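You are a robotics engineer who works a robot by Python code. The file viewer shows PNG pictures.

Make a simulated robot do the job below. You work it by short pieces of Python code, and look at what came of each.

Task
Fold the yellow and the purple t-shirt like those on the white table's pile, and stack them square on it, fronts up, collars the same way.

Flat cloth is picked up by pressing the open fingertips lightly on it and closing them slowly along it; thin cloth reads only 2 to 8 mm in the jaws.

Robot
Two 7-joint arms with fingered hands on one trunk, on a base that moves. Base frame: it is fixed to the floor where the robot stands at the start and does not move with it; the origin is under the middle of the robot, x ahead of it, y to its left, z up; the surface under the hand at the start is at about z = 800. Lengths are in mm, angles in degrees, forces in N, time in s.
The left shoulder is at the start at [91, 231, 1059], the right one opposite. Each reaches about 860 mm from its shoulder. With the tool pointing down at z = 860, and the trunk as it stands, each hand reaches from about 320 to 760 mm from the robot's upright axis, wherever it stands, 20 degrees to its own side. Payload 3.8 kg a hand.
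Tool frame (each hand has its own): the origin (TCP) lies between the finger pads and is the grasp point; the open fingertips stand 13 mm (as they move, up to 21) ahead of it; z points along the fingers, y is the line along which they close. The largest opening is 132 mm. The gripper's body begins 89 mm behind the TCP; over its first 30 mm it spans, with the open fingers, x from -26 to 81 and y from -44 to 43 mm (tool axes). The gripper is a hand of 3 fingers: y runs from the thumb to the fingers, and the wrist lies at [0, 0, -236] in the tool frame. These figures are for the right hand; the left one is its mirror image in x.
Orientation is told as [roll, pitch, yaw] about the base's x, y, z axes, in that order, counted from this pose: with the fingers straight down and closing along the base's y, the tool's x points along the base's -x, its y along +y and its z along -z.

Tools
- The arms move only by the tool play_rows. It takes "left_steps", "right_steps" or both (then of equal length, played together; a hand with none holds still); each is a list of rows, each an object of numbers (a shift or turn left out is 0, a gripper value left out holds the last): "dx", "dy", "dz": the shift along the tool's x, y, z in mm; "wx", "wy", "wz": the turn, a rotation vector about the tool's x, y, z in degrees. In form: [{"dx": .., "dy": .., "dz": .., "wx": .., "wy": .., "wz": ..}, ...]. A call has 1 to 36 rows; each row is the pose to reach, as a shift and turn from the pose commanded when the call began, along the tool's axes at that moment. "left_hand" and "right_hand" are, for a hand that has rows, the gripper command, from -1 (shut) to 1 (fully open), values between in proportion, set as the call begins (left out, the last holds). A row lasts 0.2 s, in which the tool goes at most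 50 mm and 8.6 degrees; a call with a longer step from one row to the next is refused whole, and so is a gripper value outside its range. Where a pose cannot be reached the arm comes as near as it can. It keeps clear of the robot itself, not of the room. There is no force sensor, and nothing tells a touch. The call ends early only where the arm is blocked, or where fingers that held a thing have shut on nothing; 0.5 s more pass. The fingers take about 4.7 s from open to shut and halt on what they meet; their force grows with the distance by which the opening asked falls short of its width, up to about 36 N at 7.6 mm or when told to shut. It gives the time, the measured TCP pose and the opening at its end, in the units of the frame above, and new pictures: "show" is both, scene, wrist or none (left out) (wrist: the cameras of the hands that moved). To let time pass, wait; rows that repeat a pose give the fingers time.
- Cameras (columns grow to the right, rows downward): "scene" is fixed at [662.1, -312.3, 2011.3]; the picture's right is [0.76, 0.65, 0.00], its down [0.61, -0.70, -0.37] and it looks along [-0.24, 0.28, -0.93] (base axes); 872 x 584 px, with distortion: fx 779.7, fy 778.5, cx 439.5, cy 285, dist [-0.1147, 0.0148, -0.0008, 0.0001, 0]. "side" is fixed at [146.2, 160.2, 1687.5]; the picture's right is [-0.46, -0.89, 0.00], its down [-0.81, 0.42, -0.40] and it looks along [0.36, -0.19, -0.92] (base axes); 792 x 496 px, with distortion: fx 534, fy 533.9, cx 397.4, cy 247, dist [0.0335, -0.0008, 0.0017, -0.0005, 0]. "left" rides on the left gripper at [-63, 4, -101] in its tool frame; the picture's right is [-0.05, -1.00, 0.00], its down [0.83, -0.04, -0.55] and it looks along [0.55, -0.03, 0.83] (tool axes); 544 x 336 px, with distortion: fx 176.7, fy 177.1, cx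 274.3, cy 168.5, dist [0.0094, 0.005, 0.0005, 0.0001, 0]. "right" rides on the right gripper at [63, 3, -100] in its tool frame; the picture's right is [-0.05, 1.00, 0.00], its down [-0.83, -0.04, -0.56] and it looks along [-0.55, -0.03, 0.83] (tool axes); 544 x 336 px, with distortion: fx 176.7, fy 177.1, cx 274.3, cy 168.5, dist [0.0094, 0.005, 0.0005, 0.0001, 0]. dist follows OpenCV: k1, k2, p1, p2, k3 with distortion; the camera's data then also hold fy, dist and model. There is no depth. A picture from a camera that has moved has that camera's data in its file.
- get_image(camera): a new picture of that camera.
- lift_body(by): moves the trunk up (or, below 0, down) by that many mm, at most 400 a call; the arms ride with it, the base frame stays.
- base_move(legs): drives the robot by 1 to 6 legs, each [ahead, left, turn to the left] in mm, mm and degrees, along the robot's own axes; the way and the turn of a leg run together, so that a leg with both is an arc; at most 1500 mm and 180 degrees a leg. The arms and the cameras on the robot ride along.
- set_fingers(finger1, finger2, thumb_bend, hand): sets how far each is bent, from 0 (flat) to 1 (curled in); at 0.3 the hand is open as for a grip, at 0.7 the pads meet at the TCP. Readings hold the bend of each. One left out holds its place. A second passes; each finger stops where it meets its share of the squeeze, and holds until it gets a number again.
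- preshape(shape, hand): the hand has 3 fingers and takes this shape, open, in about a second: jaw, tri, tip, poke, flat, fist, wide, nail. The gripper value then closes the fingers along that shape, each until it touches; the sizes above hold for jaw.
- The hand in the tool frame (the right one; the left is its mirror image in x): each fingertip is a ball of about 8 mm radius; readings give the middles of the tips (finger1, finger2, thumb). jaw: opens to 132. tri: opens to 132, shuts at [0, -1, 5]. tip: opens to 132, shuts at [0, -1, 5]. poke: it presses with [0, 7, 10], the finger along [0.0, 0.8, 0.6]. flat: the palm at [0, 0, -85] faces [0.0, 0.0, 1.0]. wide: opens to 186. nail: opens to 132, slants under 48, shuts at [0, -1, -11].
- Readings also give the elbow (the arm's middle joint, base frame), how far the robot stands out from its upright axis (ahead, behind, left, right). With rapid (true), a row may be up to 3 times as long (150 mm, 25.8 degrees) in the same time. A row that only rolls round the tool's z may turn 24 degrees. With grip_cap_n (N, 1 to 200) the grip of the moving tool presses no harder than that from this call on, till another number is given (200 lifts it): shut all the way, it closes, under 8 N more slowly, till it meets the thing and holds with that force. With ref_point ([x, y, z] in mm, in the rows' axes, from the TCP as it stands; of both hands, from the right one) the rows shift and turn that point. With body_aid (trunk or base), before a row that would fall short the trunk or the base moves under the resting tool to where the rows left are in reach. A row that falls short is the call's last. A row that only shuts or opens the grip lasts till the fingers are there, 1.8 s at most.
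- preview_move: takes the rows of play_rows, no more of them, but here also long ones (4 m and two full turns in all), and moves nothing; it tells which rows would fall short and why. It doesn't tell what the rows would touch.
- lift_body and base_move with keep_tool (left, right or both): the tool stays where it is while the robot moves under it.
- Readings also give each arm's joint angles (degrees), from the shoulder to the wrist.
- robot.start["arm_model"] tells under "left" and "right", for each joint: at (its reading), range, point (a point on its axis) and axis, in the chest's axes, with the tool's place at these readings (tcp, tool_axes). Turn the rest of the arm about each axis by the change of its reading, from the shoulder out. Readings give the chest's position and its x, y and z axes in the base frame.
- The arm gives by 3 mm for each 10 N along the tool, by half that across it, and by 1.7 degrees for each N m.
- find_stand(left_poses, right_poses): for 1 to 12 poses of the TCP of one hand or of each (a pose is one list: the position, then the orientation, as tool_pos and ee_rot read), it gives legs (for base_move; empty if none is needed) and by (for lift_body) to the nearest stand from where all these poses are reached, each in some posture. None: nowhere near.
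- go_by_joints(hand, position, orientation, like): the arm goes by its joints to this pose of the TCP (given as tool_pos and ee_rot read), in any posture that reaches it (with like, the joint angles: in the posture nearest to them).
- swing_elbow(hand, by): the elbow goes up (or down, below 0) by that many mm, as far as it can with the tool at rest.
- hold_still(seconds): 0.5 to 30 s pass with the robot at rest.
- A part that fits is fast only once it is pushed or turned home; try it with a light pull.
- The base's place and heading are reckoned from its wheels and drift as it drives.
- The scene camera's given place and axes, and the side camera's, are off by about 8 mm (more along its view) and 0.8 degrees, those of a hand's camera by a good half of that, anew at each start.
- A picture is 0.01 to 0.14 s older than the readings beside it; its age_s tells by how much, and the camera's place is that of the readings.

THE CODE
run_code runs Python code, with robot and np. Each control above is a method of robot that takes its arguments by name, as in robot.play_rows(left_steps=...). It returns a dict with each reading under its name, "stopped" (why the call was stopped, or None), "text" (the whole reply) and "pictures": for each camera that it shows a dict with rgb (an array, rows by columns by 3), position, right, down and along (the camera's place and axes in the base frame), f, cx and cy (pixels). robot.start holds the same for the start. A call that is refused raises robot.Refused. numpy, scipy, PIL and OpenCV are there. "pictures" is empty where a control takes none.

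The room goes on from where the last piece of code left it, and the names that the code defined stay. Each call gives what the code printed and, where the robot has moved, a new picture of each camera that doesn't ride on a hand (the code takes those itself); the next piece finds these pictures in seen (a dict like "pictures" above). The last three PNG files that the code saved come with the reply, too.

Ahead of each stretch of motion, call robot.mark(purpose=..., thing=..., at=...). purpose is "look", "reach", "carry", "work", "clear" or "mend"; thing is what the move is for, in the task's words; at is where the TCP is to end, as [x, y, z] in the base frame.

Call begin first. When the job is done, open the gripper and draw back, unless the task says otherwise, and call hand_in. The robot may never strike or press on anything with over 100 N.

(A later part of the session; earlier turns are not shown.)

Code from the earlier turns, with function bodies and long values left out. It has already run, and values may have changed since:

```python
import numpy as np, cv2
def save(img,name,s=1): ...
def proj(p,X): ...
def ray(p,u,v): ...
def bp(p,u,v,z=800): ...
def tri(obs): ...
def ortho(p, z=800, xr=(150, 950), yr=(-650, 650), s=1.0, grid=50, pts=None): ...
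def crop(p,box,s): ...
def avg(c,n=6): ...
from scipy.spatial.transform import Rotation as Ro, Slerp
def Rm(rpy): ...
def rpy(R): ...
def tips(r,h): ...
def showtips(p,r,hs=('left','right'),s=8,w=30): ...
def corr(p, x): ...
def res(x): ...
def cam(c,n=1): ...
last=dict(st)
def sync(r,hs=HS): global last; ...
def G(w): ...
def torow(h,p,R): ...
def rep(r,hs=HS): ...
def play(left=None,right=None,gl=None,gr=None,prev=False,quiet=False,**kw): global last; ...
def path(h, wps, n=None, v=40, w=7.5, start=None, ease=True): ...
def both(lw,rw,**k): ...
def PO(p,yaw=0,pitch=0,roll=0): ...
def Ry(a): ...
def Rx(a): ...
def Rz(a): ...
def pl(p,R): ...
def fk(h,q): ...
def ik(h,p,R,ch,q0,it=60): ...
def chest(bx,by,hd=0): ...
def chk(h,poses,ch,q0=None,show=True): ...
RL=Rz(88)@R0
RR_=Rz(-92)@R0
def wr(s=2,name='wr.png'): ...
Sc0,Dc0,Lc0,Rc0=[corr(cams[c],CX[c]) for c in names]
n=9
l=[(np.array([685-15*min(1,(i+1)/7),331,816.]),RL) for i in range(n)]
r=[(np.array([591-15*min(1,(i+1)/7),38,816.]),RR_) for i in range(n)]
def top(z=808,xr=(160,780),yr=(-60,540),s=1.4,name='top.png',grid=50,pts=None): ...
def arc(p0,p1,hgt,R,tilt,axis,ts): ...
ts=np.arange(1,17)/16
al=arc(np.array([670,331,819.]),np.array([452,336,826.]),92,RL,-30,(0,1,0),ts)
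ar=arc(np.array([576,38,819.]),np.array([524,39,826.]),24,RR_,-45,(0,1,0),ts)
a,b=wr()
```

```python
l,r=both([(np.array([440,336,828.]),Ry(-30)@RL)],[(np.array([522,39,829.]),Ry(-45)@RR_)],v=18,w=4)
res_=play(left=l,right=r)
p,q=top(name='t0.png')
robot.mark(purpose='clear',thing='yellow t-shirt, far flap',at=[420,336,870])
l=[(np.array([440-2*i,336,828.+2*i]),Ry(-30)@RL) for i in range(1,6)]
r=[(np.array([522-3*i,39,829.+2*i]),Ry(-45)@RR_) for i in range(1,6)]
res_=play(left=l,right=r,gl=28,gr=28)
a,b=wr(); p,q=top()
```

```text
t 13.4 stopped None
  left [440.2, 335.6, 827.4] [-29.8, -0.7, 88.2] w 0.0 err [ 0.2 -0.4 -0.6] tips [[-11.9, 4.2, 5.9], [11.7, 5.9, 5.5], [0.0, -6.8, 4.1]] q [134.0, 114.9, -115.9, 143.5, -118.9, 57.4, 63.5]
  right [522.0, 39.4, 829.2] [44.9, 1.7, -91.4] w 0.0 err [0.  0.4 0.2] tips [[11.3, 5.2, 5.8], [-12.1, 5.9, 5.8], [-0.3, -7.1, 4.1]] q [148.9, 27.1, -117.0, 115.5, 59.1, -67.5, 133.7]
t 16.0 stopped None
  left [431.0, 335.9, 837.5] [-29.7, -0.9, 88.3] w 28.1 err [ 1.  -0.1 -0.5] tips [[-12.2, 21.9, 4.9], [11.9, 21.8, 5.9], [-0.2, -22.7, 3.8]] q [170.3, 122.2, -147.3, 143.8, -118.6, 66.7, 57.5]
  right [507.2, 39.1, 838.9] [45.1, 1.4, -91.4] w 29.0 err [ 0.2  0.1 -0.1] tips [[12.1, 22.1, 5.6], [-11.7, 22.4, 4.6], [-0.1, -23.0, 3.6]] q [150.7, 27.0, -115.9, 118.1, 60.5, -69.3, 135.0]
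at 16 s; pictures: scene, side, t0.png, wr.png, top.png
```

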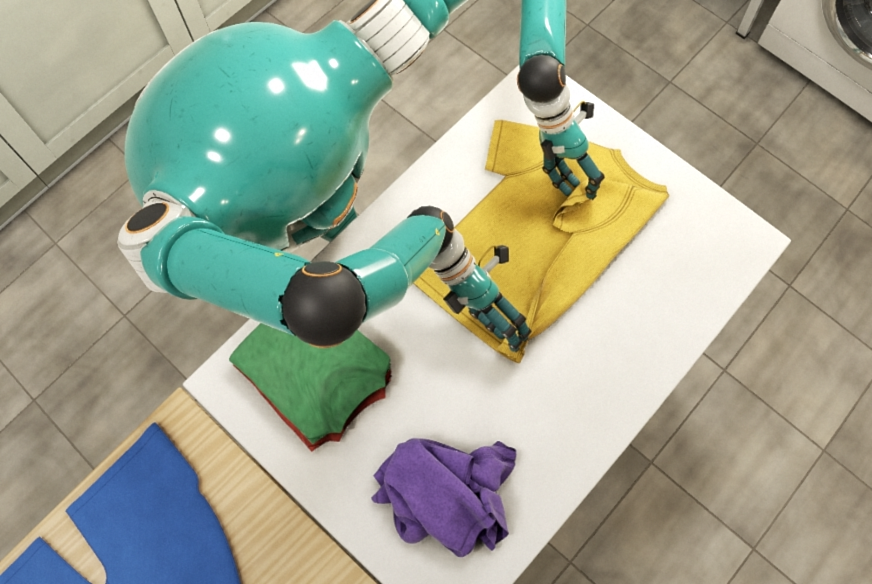

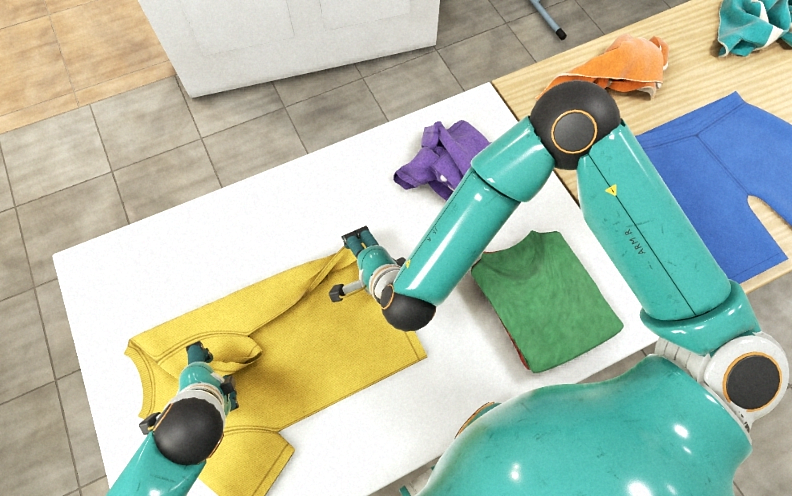

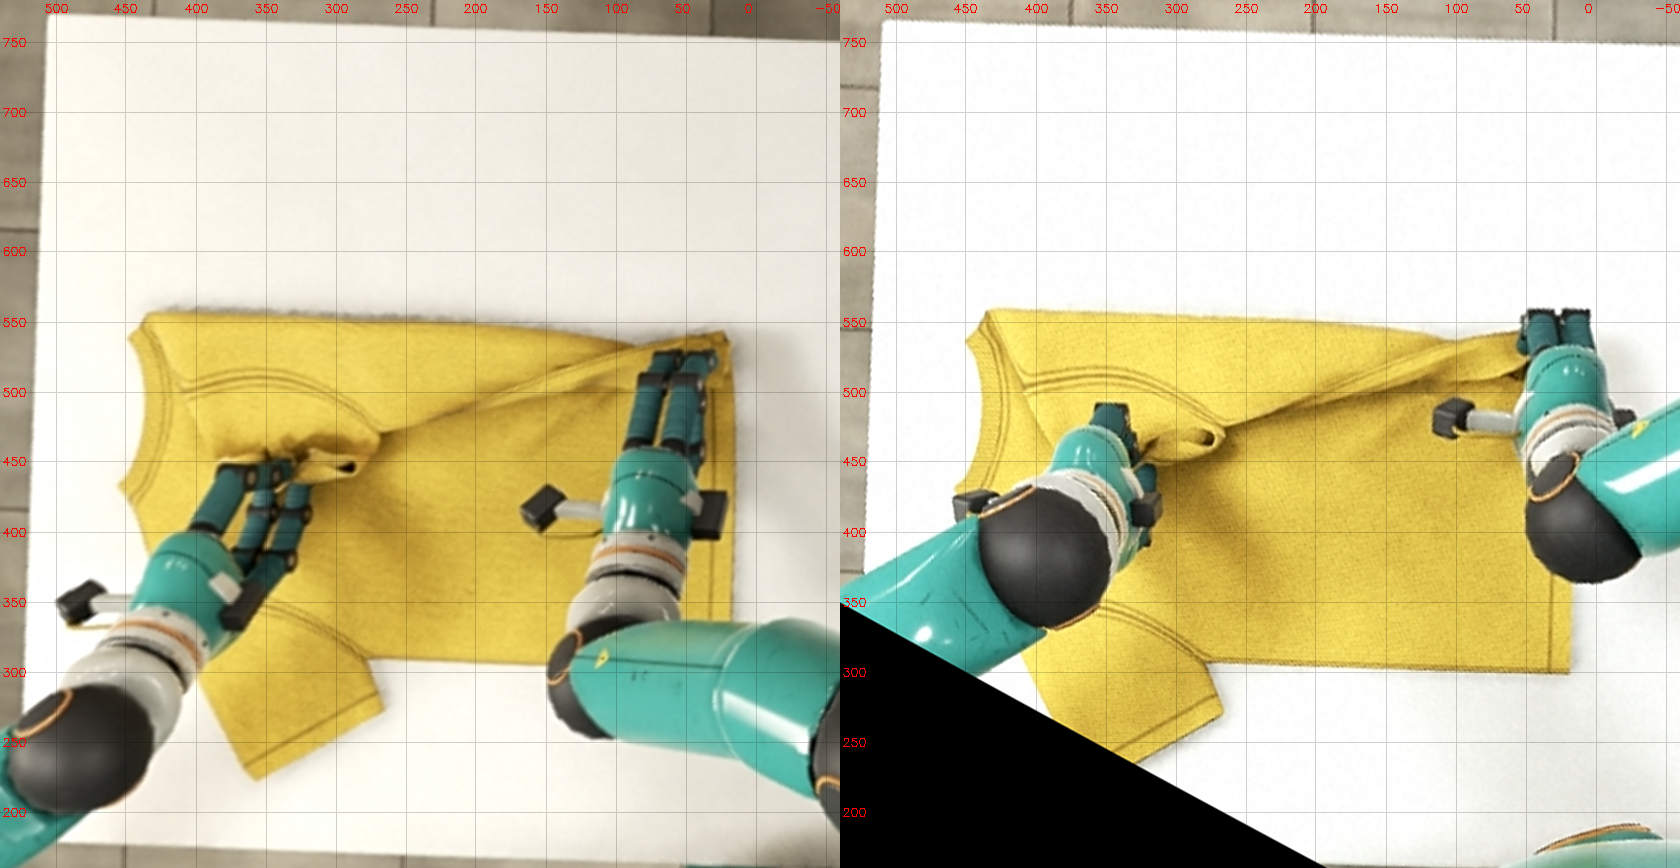

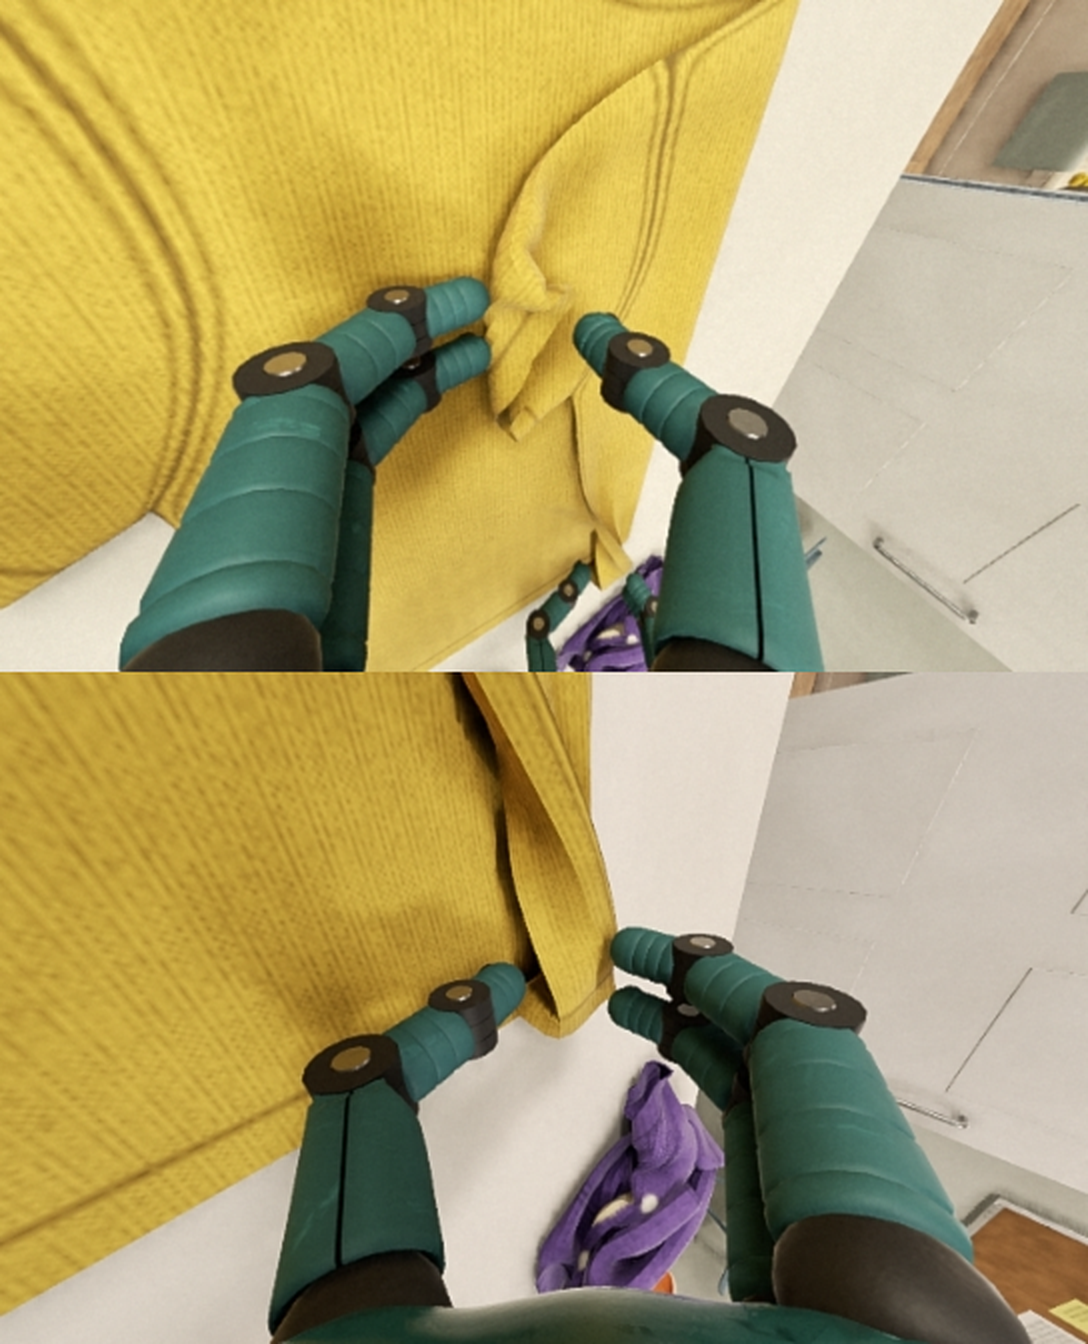

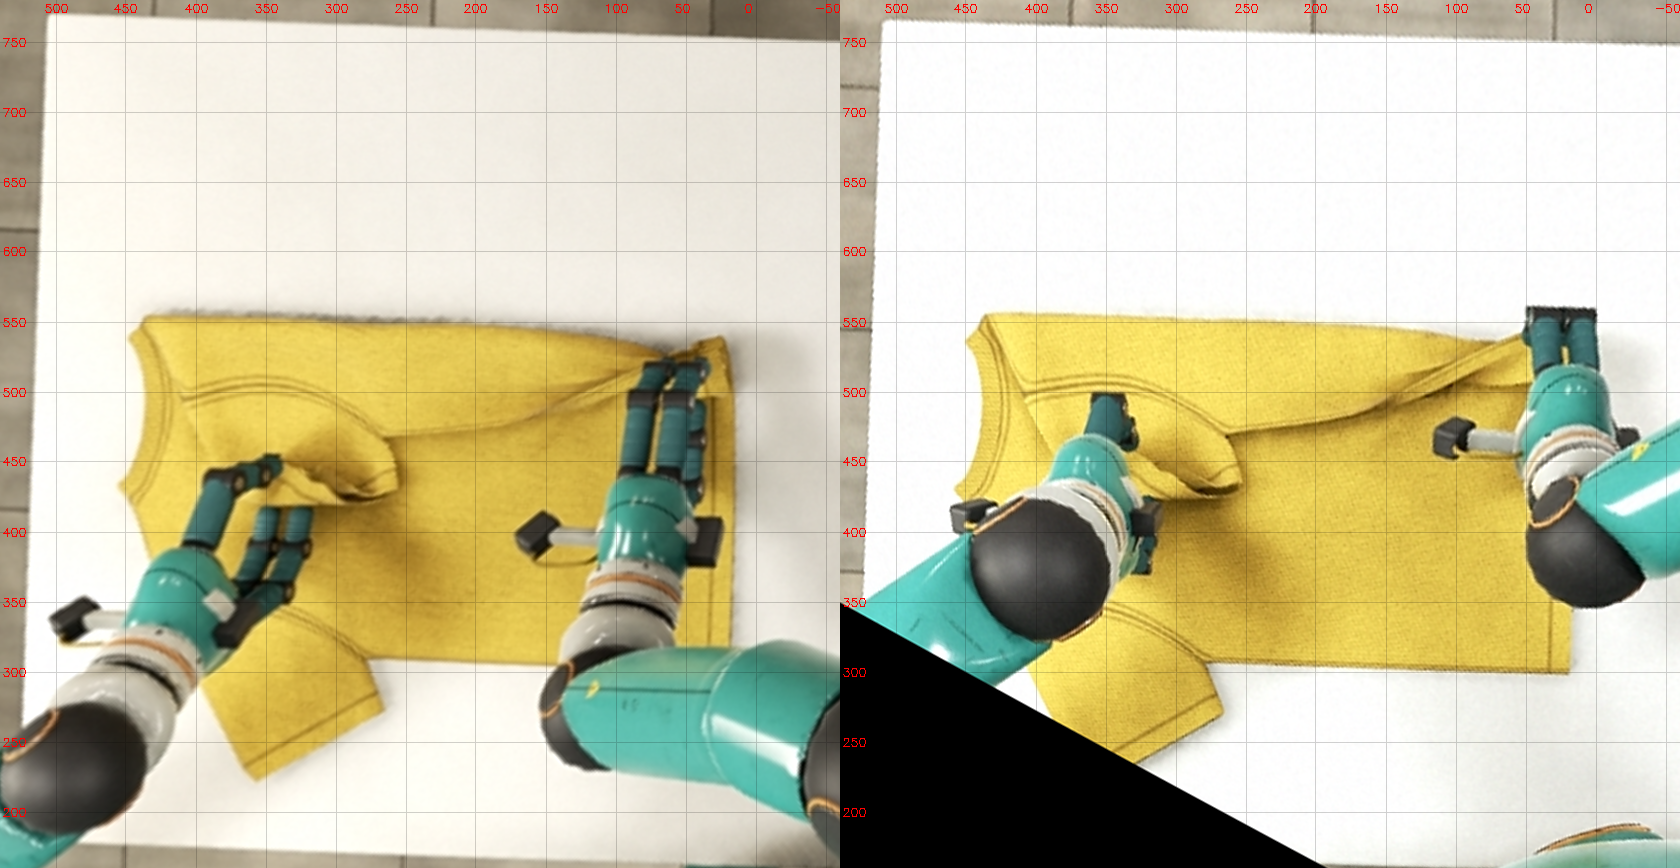

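```python
l,r=both([(np.array([400,338,848.]),Ry(-15)@RL),(np.array([370,345,900.]),Ry(0)@RL)],[(np.array([470,39,845.]),Ry(-35)@RR_),(np.array([400,40,900.]),Ry(-5)@RR_)],v=25,w=6)
play(left=l,right=r,prev=True)
res_=play(left=l,right=r)
a,b=wr(); p,q=top()
```

```text
every row is in reach
left fingertips at the last pose, as now bent (base frame): [[348.0, 358.0, 895.0], [348.0, 334.0, 895.0], [393.0, 344.0, 896.0]]
right fingertips at the last pose, as now bent (base frame): [[423.0, 51.0, 897.0], [423.0, 27.0, 897.0], [377.0, 41.0, 894.0]]
t 19.0 stopped None
  left [369.6, 345.1, 899.4] [-0.3, 0.0, 88.2] w 28.1 err [-0.4  0.1 -0.6] tips [[-12.2, 21.9, 4.9], [11.9, 21.8, 5.9], [-0.2, -22.7, 3.8]] q [165.3, 112.7, -125.5, 131.2, -75.5, 89.8, 45.1]
  right [399.8, 39.7, 900.3] [5.0, 0.4, -91.9] w 29.0 err [-0.2 -0.3  0.3] tips [[12.1, 22.1, 5.6], [-12.4, 21.6, 5.1], [-0.1, -23.0, 3.6]] q [149.9, 39.9, -97.4, 110.7, 112.5, -70.2, 97.1]
at 19 s; pictures: scene, side, wr.png, top.png
```

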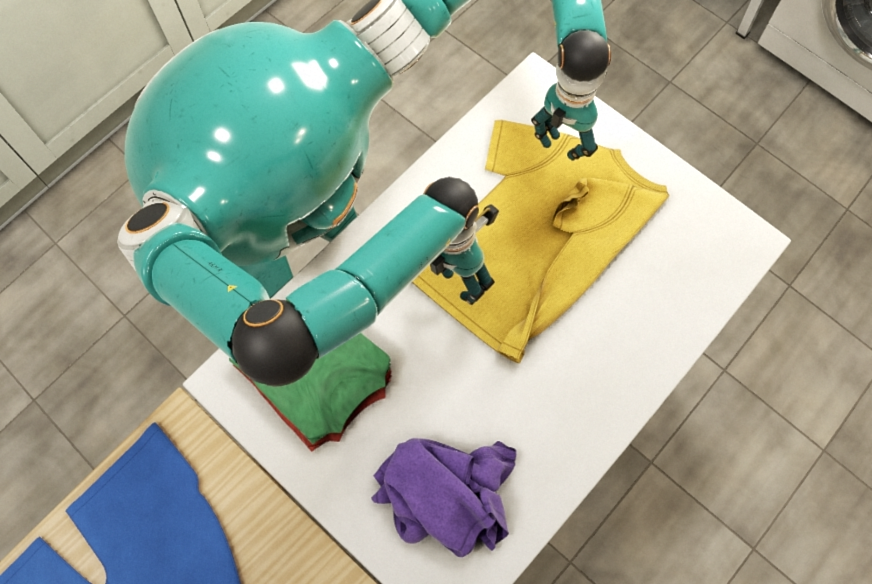

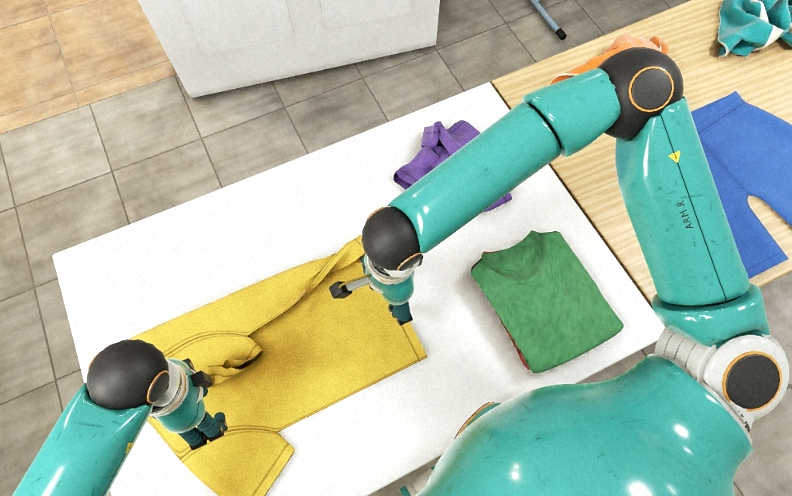

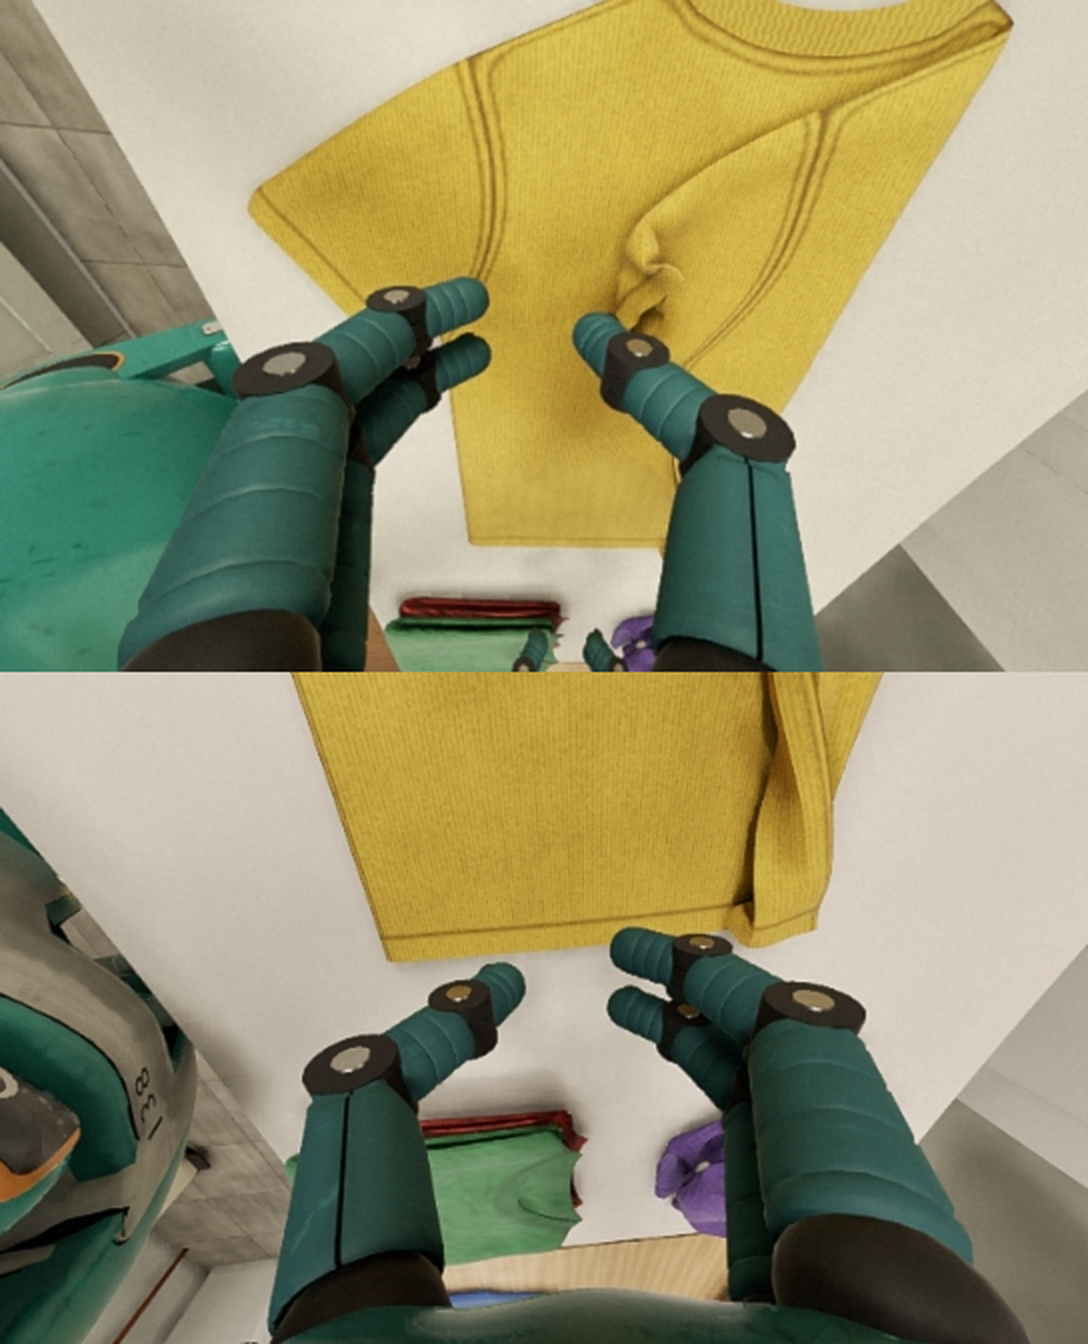

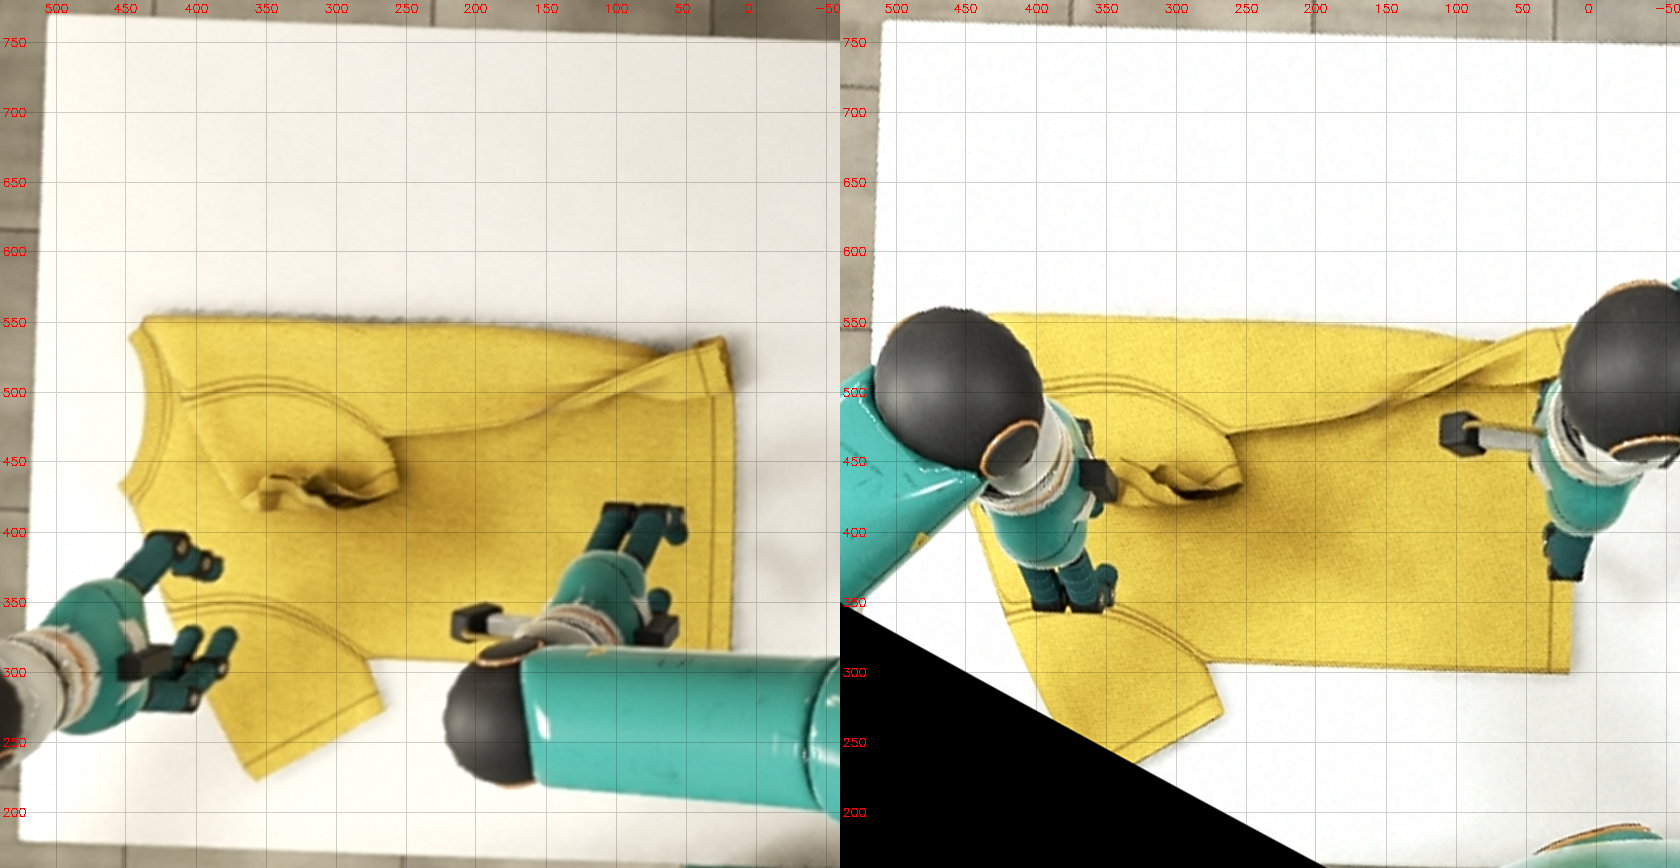

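```python
p,q=cam('scene',6),cam('side',6); a,b=cam('left',4),cam('right',4)
save(np.hstack([crop(p,(480,270,580,370),8),crop(q,(280,215,380,315),8)]),'a.png')
save(np.hstack([crop(p,(540,160,640,260),8),crop(q,(180,300,280,400),8)]),'b.png')
save(np.hstack([crop(b,(330,0,450,150),7),crop(a,(280,50,400,200),7)]),'c.png')
```

```text
at 19 s; pictures: a.png, b.png, c.png
```

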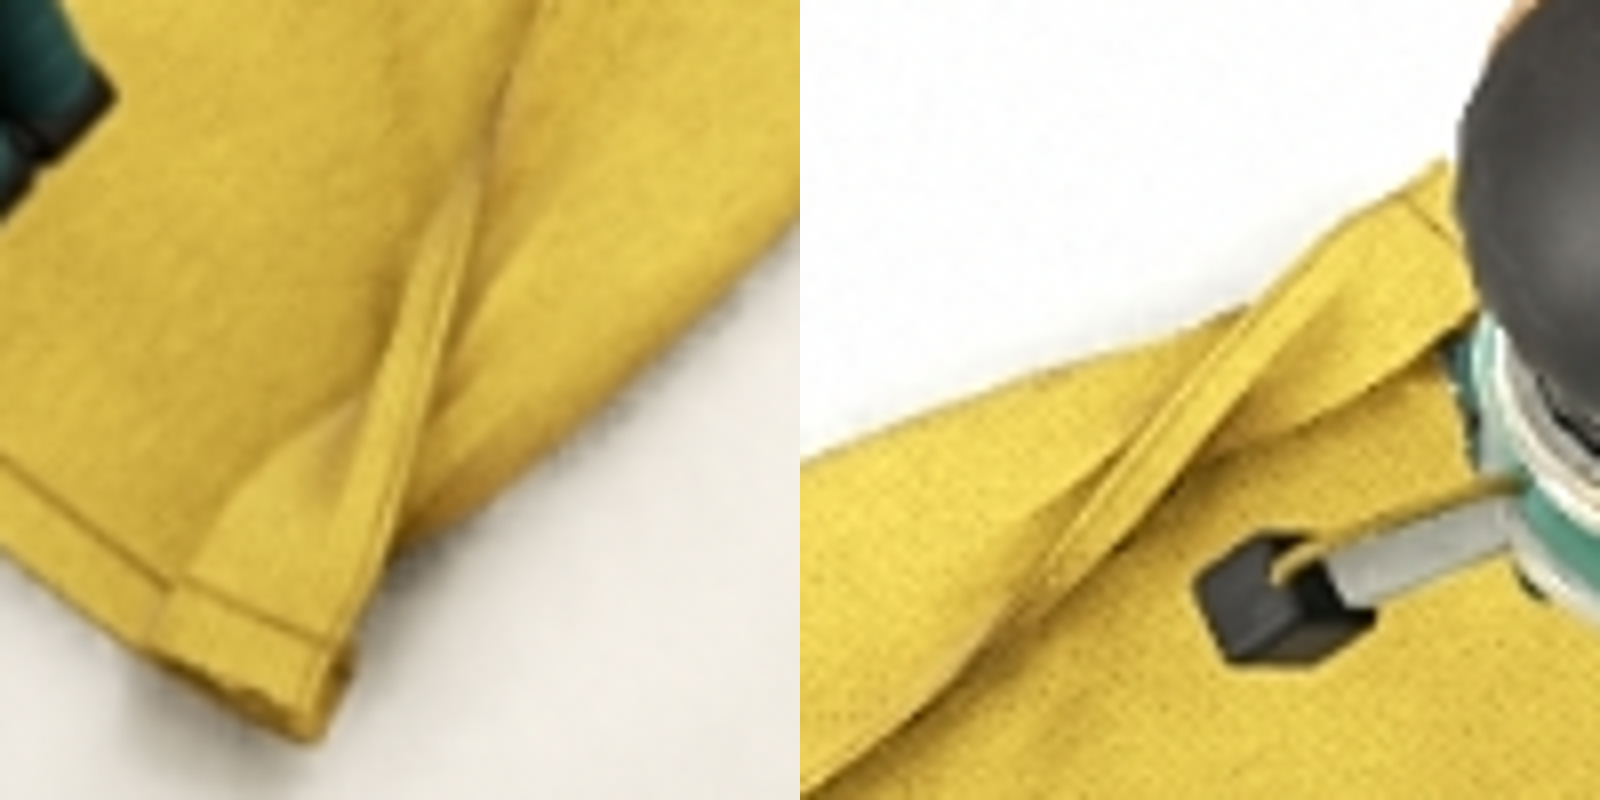

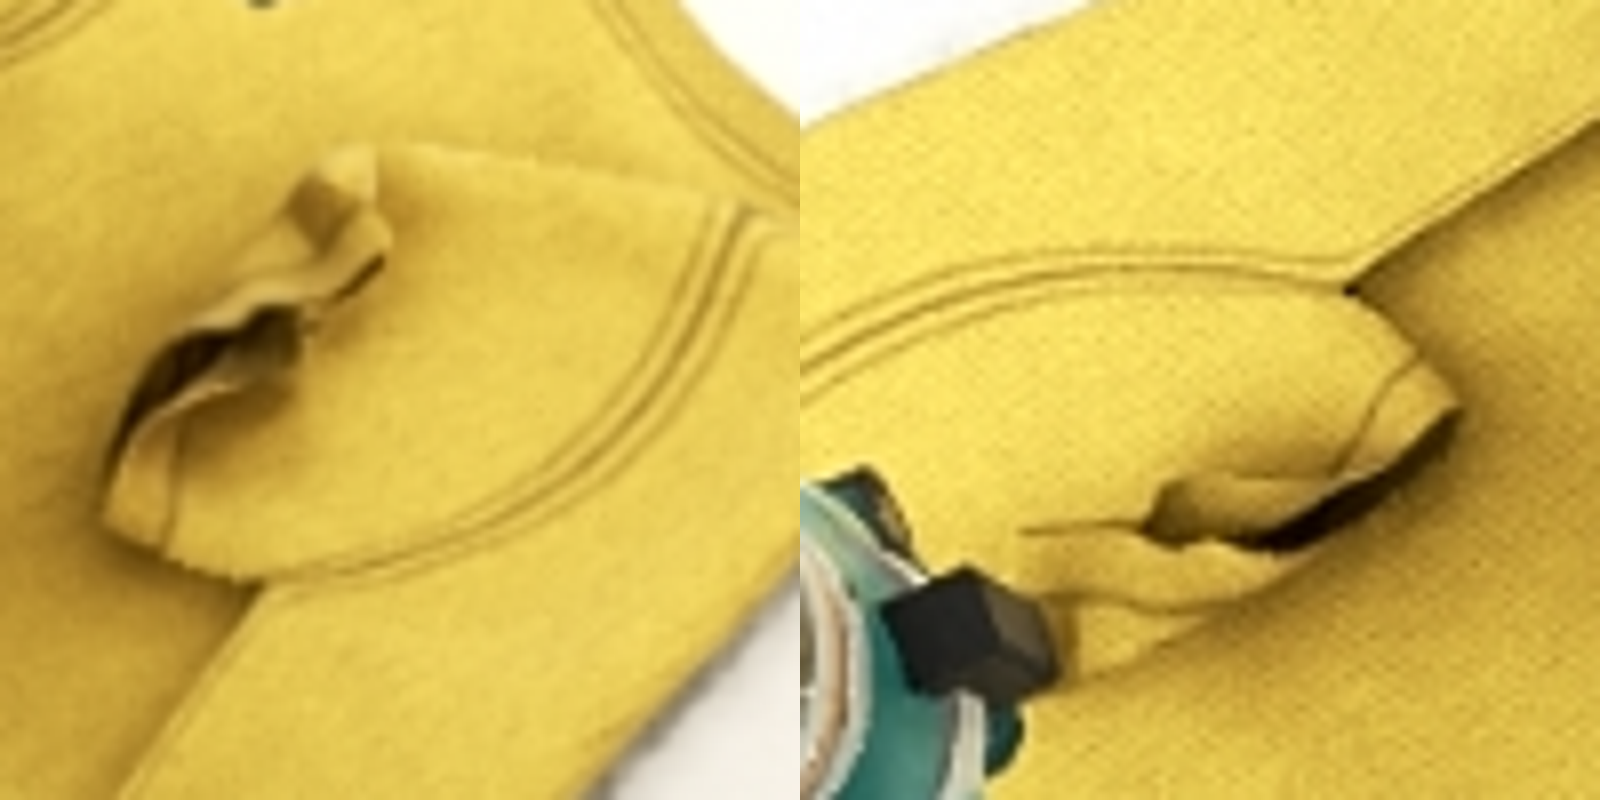

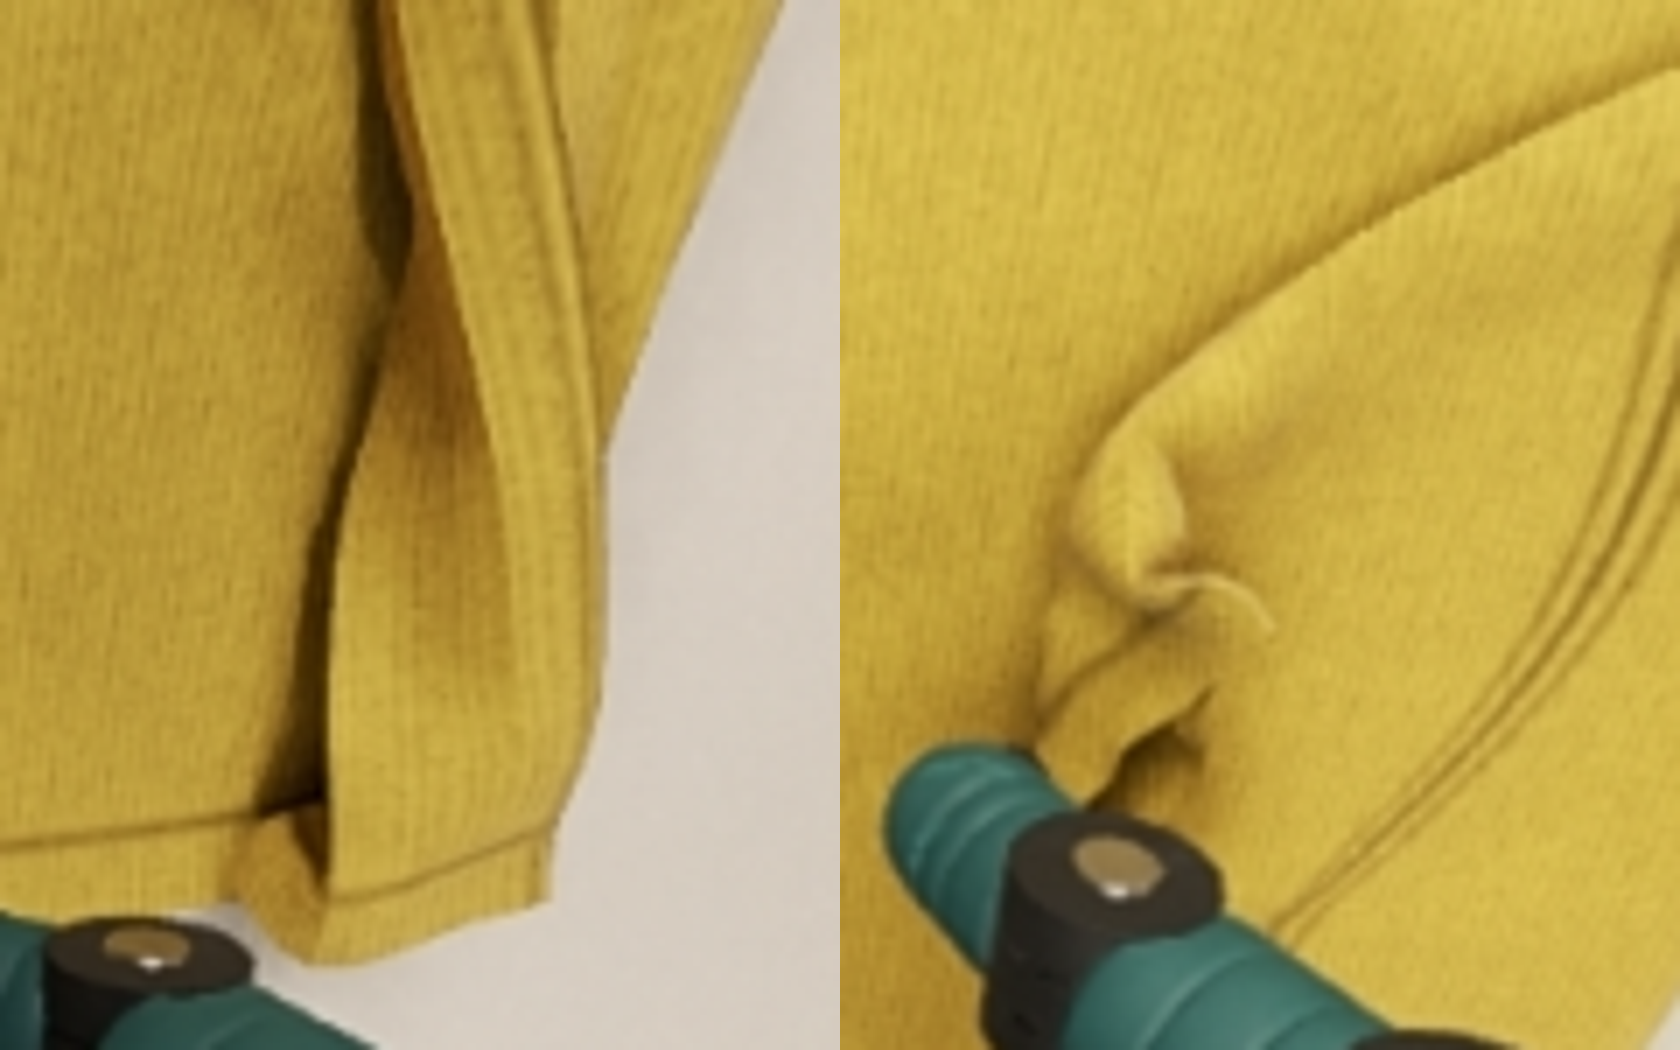

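```python
def T(*obs):
    X,e=tri([(c,u-.5,v-.5) for c,u,v in obs]); return X,np.round(e,1)
print('corner',T((p,520.3,362.8),(q,360.6,234.8),(b,408.9,128.6)))
print('stitch at seam',T((p,480+335/8,270+645/8),(q,280+608/8,215+198/8),(b,330+552/7,828/7)))
print('crease',T((p,498.8,350),(b,376.9,137.9)))
print('crease stitch',T((p,480+178/8,270+572/8),(b,330+330/7,897/7)))
print('seam y60',T((p,480+385/8,270+560/8),(q,280+545/8,215+222/8),(b,330+602/7,710/7)))
print('armpit',T((p,540+265/8,160+585/8),(q,180+550/8,300+290/8)))
print('cuff low',T((p,540+100/8,160+520/8),(q,180+662/8,300+410/8)))
print('cuff tip',T((p,540+385/8,160+262/8),(q,180+222/8,300+530/8),(a,280+432/7,50+632/7)))
print('sleeve top bend',T((p,540+345/8,160+150/8),(a,280+265/7,50+450/7)))
print('shoulder seam',T((p,540+738/8,160+210/8),(a,824/2,112/2)))
save(np.hstack([ortho(b,z=812,xr=(440,600),yr=(-20,140),s=5,grid=20),ortho(a,z=812,xr=(400,580),yr=(280,460),s=800/180,grid=20)[:800]]),'a.png')
```

```text
corner (array([541.5,  19.9, 831.3]), array([1.5, 3.9, 3.1]))
stitch at seam (array([532. ,  34. , 839.2]), array([1. , 2.8, 2. ]))
crease (array([505.9,  13.6, 837.4]), array([2.4, 2.4]))
crease stitch (array([501.4,  26.7, 841. ]), array([1.9, 1.9]))
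seam y60 (array([529.4,  51.1, 845.5]), array([1.6, 2.8, 1.2]))
armpit (array([467.4, 263.6, 811.2]), array([0.8, 0.8]))
cuff low (array([431.9, 251.9, 814.6]), array([0.2, 0.2]))
cuff tip (array([445.5, 335.1, 829.3]), array([1. , 0.4, 1. ]))
sleeve top bend (array([419.5, 358.6, 817. ]), array([0.4, 0.4]))
shoulder seam (array([494.9, 408.6, 811.7]), array([2.7, 2.7]))
at 19 s; pictures: a.png
```

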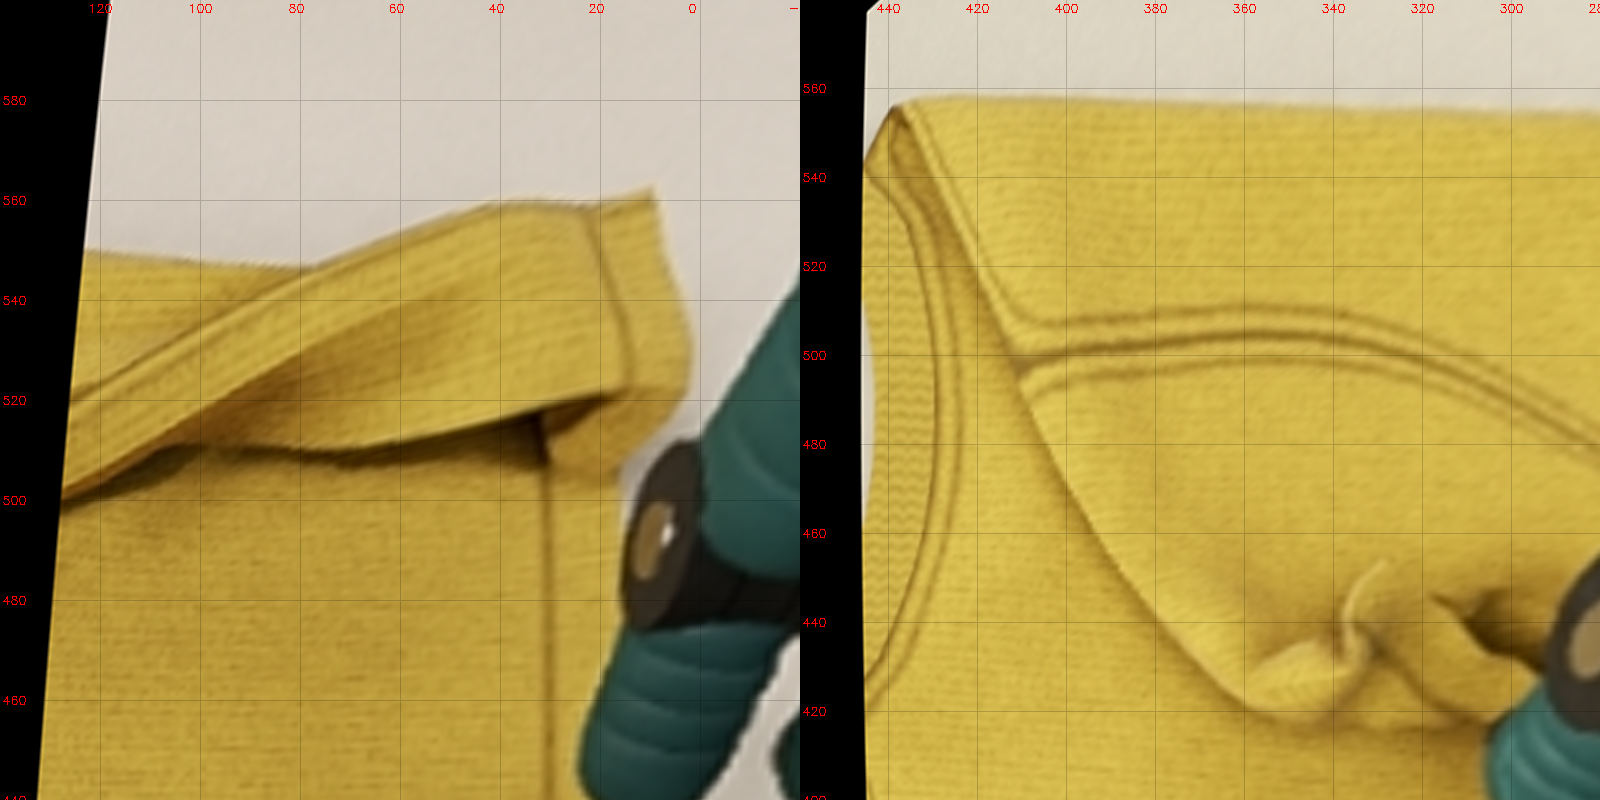

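```python
for uv in [(0,232),(100,148),(200,60),(270,5),(745,36),(760,42),(870,122)]: print(uv,bp(Sc0,*uv,0))
print([bp(Dc0,*uv,0) for uv in [(193,97),(436,46)]])
print(bp(p,523,352.5,812))
print(last['stands out'],last['chest position'])
ch=chest(-100,140)
chk('left',[((433,335,827),RL),((582,333,948),RL),((442,336,828),Ry(-45)@RL),((400,336,850),Ry(-45)@RL),((245,340,818),RL),((390,340,950),RL),((520,335,830),Ry(20)@RL)],ch)
_=chk('right',[((522,38,836),RR_),((570,38,863),RR_),((515,38,828),Ry(-45)@RR_),((312,42,818),RR_),((378,42,865),RR_),((425,40,828),Ry(30)@RR_)],ch)
```

```text
(0, 232) [-962.1 -434.8    0. ]
(100, 148) [-942.4  -46.8    0. ]
(200, 60) [-941.6  378.2   -0. ]
(270, 5) [-925.9  680.7    0. ]
(745, 36) [ 347.5 1599.4    0. ]
(760, 42) [ 398.3 1612.1    0. ]
(870, 122) [ 831.3 1582.9    0. ]
[array([1750.3,  198.9,    0. ]), array([1537.6, -771.4,    0. ])]
[534.5  40.6 812. ]
[450.0, 280.0, 620.0, 310.0] [48.2, -0.1, 1041.0]
   left [433 335 827] e 0 [ 146.   64. -125.  101.  -64.   61.   49.] elbow [ 244.  525. 1196.]
   left [582 333 948] e 0 [ 141.   43. -117.   42.  -51.   89.   19.] elbow [ 295.  417. 1171.]
   left [442 336 828] e 0 [ 148.   69. -136.  136. -147.   58.  118.] elbow [ 225.  552. 1196.]
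   left [400 336 850] e 16 [ 168.   57. -145.  142. -147.   49.  135.] elbow [ 206.  529. 1245.]
   left [245 340 818] e 2 [ 167.   71. -145.  142.  -79.   47.   77.] elbow [ 179.  553. 1252.]
   left [390 340 950] e 0 [ 166.   70. -129.  107.  -54.   73.   47.] elbow [ 183.  544. 1257.]
   left [520 335 830] e 0 [ 130.   38. -124.   39.  -40.   95.   15.] elbow [ 315.  405. 1106.]
   right [522  38 836] e 0 [ 131.   46. -102.   70.  113.  -77.   50.] elbow [ 304. -159. 1130.]
   right [570  38 863] e 0 [ 131.   37. -101.   49.  115.  -84.   38.] elbow [ 313. -114. 1119.]
   right [515  38 828] e 0 [ 138.   54. -117.  116.   46.  -60.  114.] elbow [ 282. -201. 1162.]
   right [312  42 818] e 0 [ 145.   59. -113.  124.  105.  -60.   87.] elbow [ 260. -217. 1195.]
   right [378  42 865] e 0 [ 146.   58. -110.  109.  114.  -68.   72.] elbow [ 258. -213. 1203.]
   right [425  40 828] e 0 [ 129.   40. -108.   62.  136.  -95.   42.] elbow [ 313. -134. 1111.]
at 19 s; pictures: none, as the robot has not moved
```

```python
robot.mark(purpose='mend',thing='yellow t-shirt, doubled-back far hem corner and cuff',at=[433,335,827])
r_=robot.base_move(legs=[[-98,140,0]]); sync(r_); rep(r_); print(r_['robot x, y, heading'],r_['chest position'])
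p,q=cam('scene',3),cam('side',3)
save(np.vstack([showtips(p,last,s=7),showtips(q,last,s=7)]),'b.png')
```

```text
t 21.2 stopped None
  left [270.5, 487.8, 899.4] [-0.3, 0.0, 88.2] w 28.1 err [0. 0. 0.] tips [[-12.2, 21.9, 4.9], [11.9, 21.8, 5.9], [-0.2, -22.7, 3.8]] q [165.3, 112.6, -125.6, 131.2, -75.5, 89.7, 45.2]
  right [300.0, 182.7, 900.0] [5.0, 0.4, -91.9] w 29.0 err [0. 0. 0.] tips [[12.1, 22.1, 5.6], [-12.4, 21.6, 5.1], [-0.1, -23.0, 3.6]] q [149.9, 39.9, -97.4, 110.7, 112.5, -70.2, 97.1]
[-98.9, 143.4, -0.3] [-51.3, 142.9, 1041.4]
at 21 s; pictures: scene, side, b.png
```

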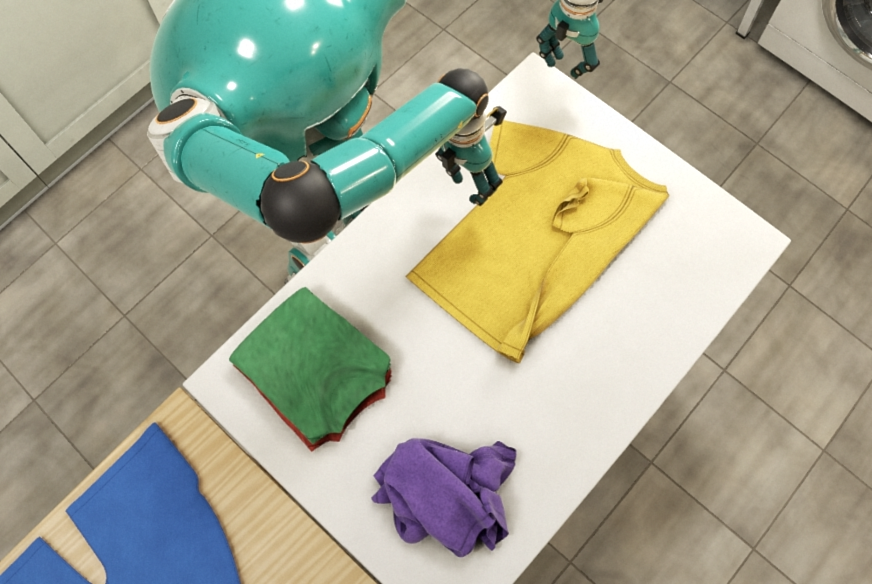

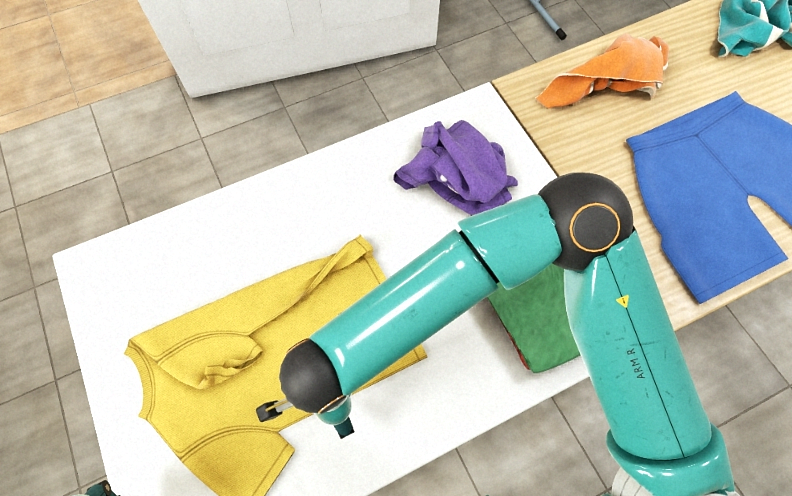

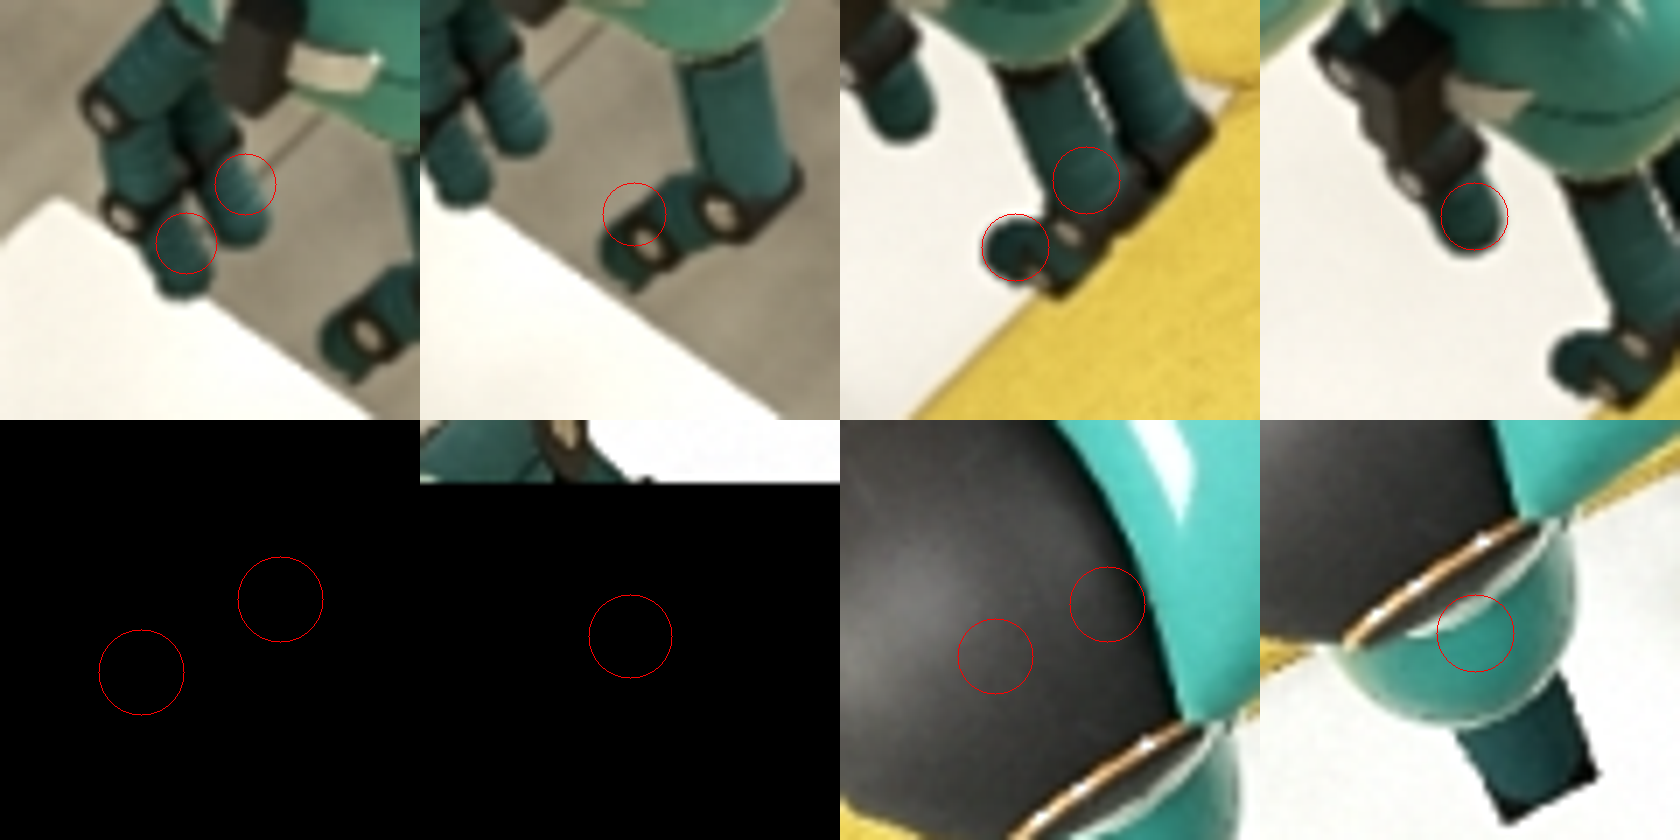

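```python
l,r=both([(np.array([420,350,890.]),RL),(np.array([432,338,858.]),RL)],[(np.array([505,50,898.]),RR_),(np.array([521,38,868.]),RR_)],v=38)
res_=play(left=l,right=r,gl=42,gr=48)
a,b=wr()
```

```text
t 24.3 stopped None
  left [431.9, 338.2, 859.0] [0.0, 0.2, 88.1] w 41.8 err [-0.1  0.2  1. ] tips [[-11.9, 28.2, 4.6], [11.5, 28.9, 6.1], [-0.6, -29.8, 3.5]] q [137.9, 69.1, -107.6, 100.9, -69.8, 73.2, 51.5]
  right [520.8, 38.2, 868.0] [0.1, 0.1, -91.9] w 48.1 err [-0.2  0.2  0. ] tips [[13.0, 32.3, 5.2], [-11.4, 31.8, 4.9], [-0.5, -33.2, 3.4]] q [132.6, 46.7, -99.6, 69.6, 112.5, -80.6, 48.9]
at 24 s; pictures: scene, side, wr.png
```

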